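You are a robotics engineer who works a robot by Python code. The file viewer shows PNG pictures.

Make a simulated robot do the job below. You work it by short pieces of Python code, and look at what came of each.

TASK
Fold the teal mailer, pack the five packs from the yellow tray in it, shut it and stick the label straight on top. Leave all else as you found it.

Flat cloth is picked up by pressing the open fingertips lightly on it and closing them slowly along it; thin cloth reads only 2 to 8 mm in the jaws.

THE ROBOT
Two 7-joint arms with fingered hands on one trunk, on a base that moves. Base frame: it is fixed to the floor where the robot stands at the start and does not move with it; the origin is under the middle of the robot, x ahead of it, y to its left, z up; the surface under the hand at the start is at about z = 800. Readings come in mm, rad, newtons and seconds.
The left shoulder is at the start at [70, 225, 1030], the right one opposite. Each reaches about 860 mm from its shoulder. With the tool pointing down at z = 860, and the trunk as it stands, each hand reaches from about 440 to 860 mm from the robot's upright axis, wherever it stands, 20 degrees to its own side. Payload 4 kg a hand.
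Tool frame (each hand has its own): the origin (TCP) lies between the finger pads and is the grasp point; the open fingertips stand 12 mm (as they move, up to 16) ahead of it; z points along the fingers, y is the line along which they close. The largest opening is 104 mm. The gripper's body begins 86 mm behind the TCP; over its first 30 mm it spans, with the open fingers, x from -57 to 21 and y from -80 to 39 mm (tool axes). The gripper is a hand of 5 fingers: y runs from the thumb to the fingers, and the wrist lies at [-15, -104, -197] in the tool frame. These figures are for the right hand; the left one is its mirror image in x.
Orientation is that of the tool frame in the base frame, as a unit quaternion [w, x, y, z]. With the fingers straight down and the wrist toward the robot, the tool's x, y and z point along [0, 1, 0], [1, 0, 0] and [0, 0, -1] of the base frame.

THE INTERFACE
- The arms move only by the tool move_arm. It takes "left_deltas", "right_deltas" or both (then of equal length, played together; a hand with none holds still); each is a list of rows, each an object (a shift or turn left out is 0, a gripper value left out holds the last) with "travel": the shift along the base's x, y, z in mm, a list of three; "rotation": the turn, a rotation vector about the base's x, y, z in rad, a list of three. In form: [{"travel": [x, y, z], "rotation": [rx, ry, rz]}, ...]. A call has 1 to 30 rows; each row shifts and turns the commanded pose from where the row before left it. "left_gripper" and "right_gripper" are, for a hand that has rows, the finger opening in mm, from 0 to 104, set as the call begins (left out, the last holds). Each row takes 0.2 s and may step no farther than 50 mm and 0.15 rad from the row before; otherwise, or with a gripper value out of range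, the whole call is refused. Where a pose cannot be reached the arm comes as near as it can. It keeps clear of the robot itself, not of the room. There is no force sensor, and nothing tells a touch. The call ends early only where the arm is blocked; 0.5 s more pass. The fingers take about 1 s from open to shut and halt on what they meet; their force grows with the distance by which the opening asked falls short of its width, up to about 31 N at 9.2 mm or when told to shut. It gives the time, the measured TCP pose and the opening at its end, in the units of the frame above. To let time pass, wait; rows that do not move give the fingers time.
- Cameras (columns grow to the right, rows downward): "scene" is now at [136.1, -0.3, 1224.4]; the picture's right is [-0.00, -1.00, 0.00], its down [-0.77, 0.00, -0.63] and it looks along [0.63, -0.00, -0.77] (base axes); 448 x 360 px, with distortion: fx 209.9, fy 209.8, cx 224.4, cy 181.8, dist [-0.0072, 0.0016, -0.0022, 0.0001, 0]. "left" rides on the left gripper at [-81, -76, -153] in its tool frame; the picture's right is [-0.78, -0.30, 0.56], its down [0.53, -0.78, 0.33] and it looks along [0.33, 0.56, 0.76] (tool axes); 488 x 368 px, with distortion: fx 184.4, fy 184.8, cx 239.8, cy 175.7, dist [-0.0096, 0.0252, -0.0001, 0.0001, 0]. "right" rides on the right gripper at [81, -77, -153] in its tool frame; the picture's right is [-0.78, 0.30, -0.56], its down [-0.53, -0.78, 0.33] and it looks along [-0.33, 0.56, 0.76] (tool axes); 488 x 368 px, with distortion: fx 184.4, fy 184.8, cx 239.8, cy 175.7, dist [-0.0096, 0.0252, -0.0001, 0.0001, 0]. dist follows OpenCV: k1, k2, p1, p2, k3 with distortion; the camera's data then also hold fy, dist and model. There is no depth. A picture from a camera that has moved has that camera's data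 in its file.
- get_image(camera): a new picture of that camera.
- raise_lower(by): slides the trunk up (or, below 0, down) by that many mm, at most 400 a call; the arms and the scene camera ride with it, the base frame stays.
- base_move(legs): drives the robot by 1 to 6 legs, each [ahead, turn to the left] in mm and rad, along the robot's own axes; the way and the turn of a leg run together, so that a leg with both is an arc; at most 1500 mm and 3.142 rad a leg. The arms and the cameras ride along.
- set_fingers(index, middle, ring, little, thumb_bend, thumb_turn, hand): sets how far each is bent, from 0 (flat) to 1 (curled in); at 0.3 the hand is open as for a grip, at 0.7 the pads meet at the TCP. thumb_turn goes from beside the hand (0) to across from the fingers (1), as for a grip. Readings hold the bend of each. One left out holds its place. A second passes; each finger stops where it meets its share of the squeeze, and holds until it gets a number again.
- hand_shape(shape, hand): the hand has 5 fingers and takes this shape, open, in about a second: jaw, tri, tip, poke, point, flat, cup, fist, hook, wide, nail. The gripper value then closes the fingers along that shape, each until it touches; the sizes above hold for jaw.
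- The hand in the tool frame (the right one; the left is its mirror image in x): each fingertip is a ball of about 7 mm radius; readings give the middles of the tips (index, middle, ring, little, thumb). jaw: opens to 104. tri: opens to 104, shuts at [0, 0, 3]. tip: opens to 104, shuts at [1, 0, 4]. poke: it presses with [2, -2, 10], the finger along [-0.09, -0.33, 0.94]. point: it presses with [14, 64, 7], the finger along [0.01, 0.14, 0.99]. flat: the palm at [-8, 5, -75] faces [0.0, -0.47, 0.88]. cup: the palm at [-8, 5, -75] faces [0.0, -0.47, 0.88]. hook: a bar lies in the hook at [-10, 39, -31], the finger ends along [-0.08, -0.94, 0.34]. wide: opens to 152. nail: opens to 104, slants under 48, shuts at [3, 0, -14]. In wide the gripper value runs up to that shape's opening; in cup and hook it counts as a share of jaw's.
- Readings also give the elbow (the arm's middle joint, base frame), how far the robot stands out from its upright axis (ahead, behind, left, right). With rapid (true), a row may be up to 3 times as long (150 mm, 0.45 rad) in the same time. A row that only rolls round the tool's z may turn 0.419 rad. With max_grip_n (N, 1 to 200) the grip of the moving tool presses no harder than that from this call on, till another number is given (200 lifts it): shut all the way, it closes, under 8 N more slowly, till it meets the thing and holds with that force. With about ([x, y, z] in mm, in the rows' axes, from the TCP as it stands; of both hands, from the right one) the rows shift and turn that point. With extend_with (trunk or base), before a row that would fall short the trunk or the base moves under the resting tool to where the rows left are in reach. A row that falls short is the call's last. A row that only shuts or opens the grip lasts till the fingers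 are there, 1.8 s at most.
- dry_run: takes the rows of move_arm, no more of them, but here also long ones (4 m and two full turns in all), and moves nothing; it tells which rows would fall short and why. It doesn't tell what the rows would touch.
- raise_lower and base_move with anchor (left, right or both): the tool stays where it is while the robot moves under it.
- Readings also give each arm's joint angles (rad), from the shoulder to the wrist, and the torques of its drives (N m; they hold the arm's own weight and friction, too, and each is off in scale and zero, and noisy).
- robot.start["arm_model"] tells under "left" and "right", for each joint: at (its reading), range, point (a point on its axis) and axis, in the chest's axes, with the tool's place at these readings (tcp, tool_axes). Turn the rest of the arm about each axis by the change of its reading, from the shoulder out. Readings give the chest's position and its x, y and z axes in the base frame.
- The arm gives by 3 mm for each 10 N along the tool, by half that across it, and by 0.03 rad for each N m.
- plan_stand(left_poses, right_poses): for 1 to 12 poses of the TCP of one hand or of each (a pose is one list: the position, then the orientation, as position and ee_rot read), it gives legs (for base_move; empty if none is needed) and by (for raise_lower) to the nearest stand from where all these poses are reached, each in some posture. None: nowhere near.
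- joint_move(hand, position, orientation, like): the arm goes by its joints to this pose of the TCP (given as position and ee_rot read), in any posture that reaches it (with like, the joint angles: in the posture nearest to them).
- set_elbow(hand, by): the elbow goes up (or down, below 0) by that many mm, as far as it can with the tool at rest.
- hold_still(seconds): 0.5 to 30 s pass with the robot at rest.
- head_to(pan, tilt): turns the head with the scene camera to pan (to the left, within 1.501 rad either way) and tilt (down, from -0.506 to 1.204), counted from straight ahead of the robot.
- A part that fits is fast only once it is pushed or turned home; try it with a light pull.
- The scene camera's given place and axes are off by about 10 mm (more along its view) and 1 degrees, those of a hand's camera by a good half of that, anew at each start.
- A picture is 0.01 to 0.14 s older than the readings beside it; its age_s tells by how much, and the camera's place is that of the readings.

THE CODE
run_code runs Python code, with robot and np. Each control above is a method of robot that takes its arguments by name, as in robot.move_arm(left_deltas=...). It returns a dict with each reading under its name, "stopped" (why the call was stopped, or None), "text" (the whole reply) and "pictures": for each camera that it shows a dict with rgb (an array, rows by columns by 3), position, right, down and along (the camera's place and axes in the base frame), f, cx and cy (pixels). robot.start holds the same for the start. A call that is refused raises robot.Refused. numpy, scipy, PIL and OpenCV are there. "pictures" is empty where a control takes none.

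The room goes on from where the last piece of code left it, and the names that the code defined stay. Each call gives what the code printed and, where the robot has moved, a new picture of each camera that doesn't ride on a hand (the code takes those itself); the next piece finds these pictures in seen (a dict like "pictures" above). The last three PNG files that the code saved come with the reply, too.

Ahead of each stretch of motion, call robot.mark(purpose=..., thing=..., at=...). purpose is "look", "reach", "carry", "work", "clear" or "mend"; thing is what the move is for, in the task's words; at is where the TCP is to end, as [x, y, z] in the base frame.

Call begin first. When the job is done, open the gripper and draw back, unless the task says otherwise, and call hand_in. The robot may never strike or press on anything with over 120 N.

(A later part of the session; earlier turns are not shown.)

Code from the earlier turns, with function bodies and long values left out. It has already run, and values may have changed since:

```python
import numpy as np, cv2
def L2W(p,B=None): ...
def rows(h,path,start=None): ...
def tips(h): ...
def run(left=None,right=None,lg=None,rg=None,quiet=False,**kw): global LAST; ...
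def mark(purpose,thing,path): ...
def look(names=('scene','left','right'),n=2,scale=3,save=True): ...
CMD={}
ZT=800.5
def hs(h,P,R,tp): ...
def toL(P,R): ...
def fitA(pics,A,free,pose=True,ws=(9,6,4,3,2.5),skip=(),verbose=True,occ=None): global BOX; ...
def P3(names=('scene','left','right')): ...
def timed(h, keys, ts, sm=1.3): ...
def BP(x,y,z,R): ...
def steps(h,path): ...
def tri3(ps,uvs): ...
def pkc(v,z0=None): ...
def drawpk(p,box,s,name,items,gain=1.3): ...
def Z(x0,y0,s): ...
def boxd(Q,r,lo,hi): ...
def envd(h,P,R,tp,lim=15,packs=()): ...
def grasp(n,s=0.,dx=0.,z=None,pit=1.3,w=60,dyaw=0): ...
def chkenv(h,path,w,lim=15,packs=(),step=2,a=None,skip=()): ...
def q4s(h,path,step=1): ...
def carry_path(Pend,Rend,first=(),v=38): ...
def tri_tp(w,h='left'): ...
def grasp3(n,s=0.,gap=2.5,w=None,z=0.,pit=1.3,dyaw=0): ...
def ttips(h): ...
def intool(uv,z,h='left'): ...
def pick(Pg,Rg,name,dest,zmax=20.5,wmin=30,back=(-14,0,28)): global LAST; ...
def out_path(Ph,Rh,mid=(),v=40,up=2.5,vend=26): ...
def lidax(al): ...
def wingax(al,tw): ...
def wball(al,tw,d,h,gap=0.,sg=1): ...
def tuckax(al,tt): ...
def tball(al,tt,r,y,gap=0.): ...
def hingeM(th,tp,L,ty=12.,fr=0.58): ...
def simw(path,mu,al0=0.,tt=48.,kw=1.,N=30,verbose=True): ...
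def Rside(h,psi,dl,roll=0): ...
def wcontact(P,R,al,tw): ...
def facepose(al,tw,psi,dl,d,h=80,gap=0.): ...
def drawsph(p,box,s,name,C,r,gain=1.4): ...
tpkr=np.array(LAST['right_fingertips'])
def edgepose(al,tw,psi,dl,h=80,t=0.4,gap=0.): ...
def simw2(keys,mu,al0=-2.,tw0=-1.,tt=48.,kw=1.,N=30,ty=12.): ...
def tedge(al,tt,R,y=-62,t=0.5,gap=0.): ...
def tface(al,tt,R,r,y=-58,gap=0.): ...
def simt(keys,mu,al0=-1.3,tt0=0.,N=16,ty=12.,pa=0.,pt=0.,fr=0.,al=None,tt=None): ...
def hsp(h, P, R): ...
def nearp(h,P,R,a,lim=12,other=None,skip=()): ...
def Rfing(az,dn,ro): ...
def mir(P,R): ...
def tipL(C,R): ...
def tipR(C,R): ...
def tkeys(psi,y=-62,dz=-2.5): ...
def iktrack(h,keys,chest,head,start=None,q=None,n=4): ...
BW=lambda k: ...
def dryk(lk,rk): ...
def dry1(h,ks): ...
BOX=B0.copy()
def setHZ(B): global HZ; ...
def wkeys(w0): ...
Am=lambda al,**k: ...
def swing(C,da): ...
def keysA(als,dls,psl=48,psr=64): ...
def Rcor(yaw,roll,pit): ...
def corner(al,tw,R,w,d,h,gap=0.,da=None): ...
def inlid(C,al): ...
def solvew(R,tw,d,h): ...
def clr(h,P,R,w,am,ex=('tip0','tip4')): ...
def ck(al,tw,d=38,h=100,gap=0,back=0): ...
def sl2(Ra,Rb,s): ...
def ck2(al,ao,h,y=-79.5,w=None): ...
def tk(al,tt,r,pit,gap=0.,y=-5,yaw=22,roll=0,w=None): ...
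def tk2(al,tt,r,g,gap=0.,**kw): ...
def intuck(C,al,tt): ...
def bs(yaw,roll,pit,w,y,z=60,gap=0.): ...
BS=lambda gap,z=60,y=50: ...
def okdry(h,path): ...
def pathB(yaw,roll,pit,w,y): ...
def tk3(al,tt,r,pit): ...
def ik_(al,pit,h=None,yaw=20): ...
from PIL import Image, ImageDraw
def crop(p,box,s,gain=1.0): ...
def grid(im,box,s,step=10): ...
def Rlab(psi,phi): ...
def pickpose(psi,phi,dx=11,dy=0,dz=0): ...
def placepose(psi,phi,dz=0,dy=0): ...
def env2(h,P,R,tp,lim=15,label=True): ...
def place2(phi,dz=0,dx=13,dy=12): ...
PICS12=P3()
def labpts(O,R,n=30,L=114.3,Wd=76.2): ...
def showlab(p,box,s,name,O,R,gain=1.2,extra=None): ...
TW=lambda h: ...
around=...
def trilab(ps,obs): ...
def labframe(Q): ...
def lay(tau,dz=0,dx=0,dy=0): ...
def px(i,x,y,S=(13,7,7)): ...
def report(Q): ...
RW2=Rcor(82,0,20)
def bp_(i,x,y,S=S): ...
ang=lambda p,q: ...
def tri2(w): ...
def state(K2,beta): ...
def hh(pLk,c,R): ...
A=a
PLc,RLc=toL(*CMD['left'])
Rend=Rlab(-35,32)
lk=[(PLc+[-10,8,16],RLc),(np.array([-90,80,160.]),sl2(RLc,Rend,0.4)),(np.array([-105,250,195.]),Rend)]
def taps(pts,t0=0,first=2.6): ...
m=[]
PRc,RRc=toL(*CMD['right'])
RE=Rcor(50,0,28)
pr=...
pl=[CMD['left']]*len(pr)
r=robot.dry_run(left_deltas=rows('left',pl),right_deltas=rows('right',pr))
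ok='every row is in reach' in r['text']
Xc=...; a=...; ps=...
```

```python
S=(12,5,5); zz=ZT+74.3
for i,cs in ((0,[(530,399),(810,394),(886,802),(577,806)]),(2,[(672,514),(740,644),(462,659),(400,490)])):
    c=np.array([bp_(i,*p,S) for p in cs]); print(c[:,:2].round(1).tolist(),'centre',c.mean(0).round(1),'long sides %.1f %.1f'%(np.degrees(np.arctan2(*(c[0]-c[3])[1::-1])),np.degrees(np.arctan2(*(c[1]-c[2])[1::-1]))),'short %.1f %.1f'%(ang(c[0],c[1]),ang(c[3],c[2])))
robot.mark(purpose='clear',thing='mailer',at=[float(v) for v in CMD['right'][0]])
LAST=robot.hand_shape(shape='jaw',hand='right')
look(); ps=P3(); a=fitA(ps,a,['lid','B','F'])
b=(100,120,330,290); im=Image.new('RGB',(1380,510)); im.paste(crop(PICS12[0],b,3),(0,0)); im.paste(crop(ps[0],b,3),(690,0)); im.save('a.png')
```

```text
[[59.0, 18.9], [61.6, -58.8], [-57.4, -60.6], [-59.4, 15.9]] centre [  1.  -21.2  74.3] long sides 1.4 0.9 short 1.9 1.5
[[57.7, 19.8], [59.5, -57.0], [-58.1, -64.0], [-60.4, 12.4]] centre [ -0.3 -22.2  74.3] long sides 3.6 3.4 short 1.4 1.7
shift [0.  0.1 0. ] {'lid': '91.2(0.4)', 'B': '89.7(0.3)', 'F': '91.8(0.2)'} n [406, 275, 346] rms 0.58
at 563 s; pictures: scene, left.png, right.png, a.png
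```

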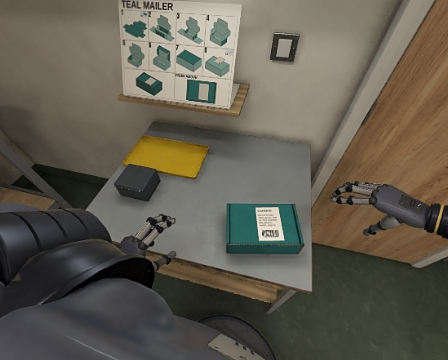

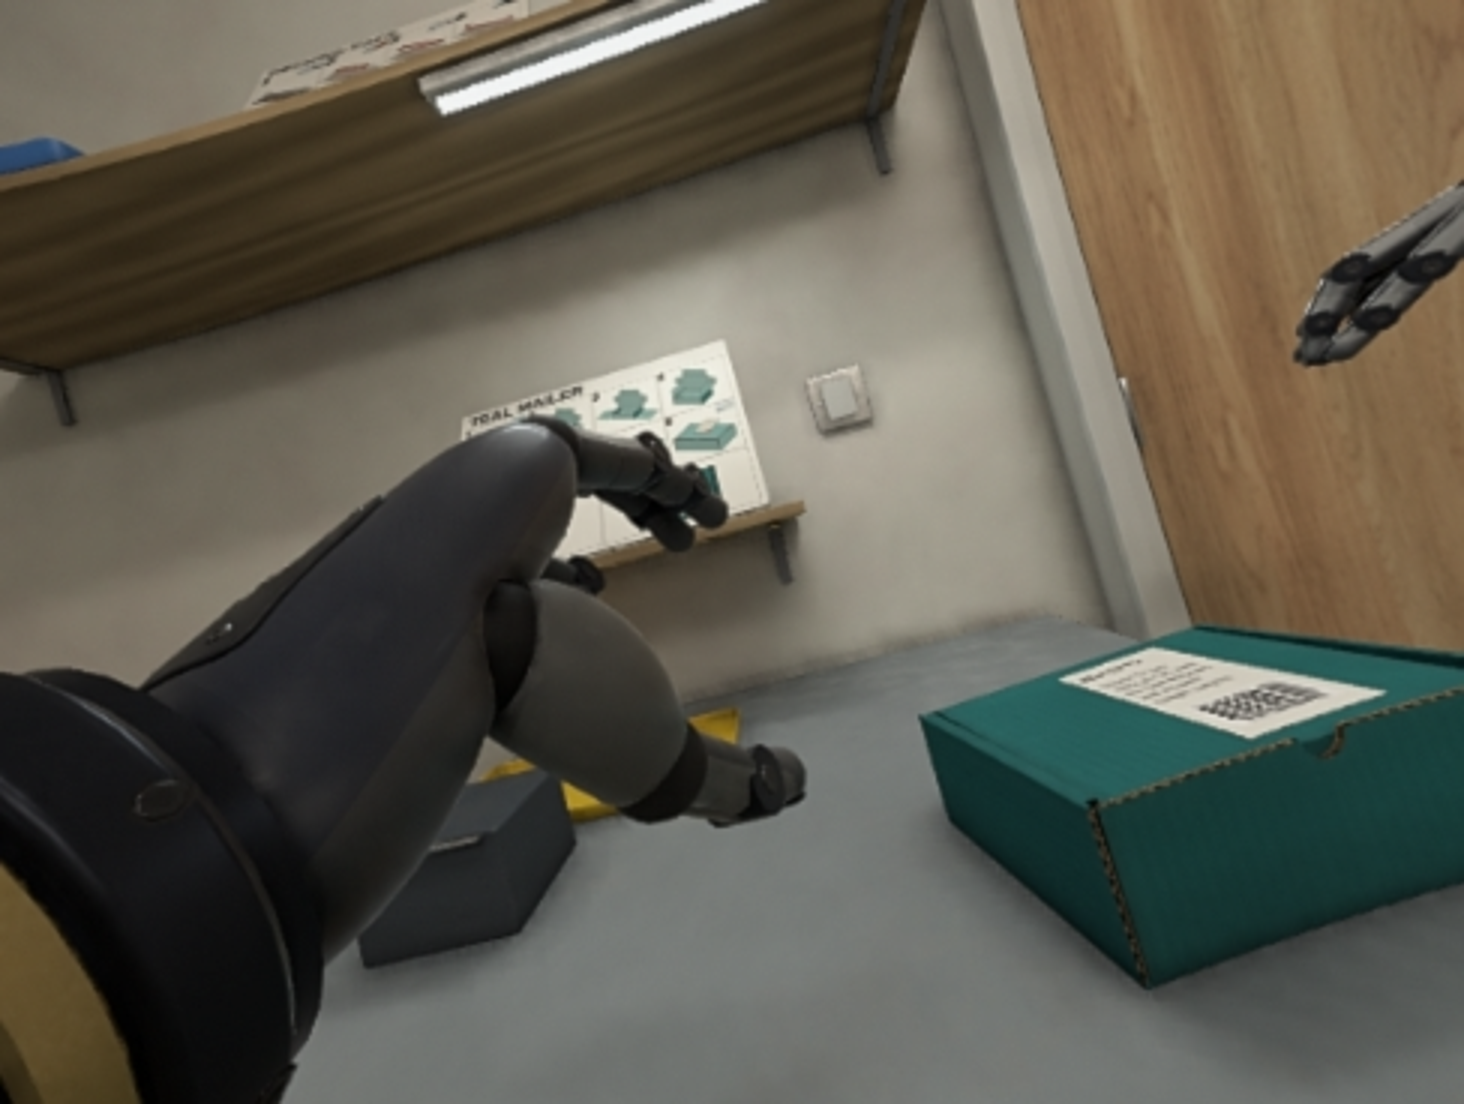

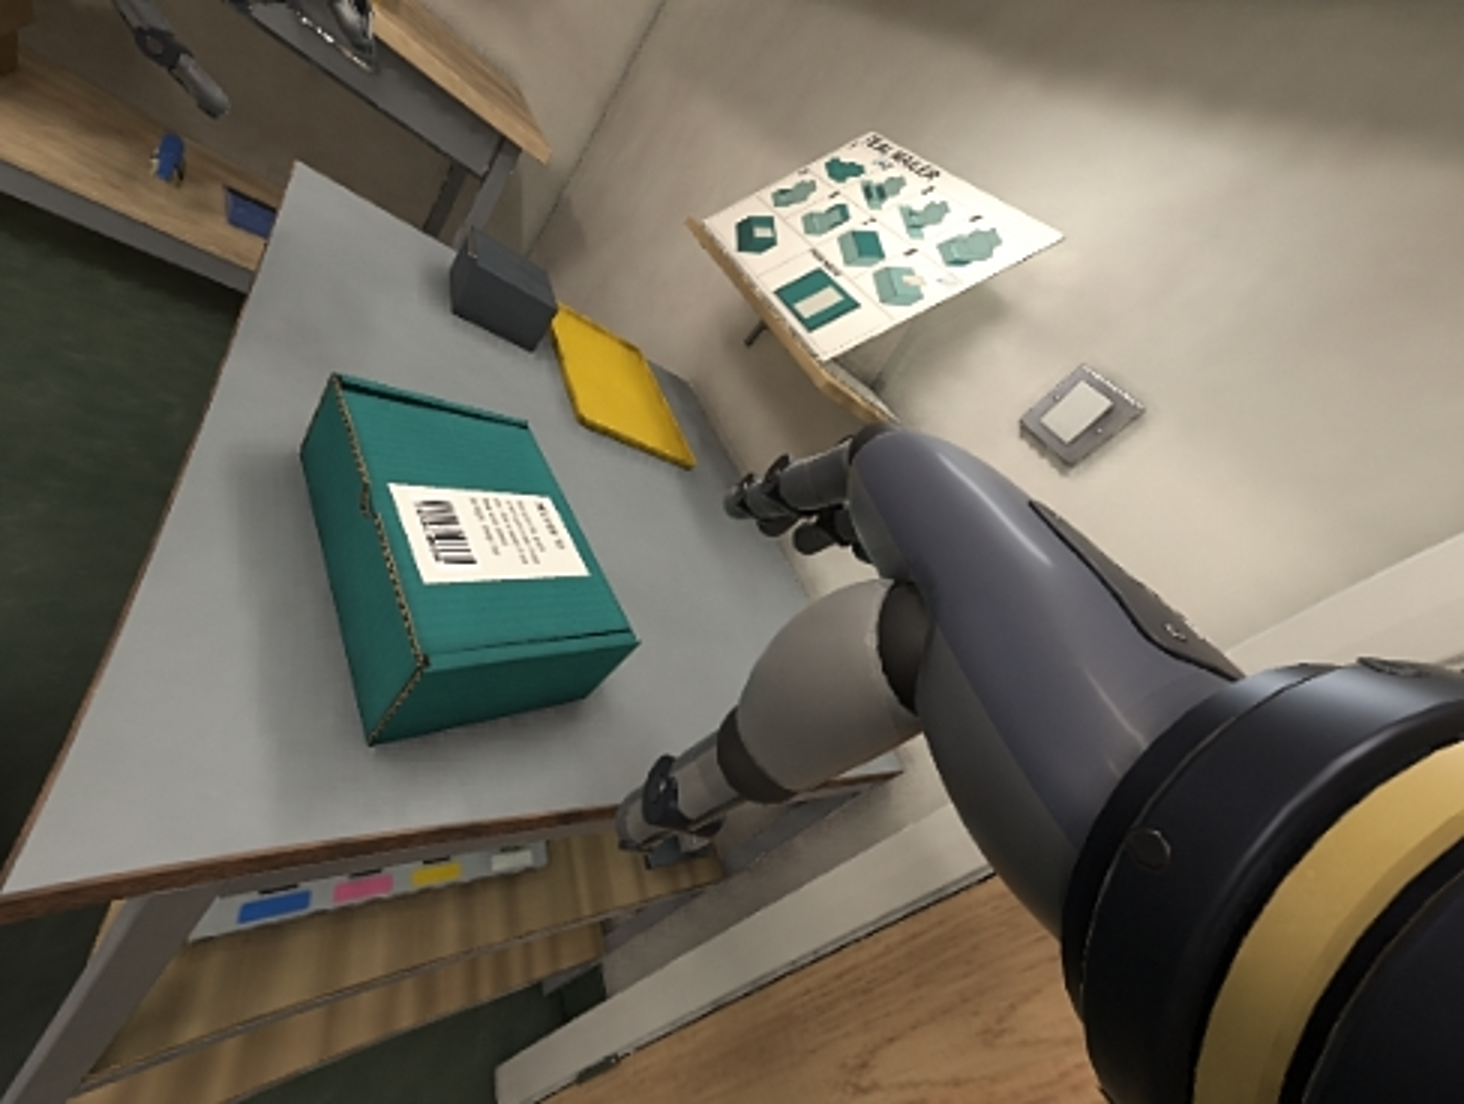

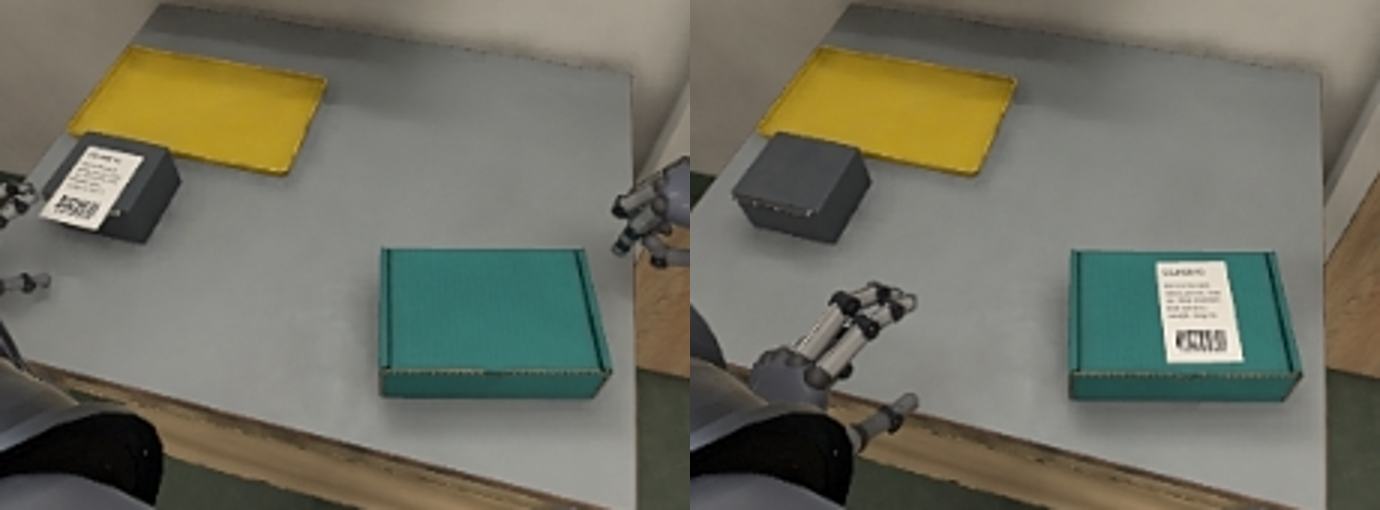

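Request:
hand_in()

```text
Handed in.
```

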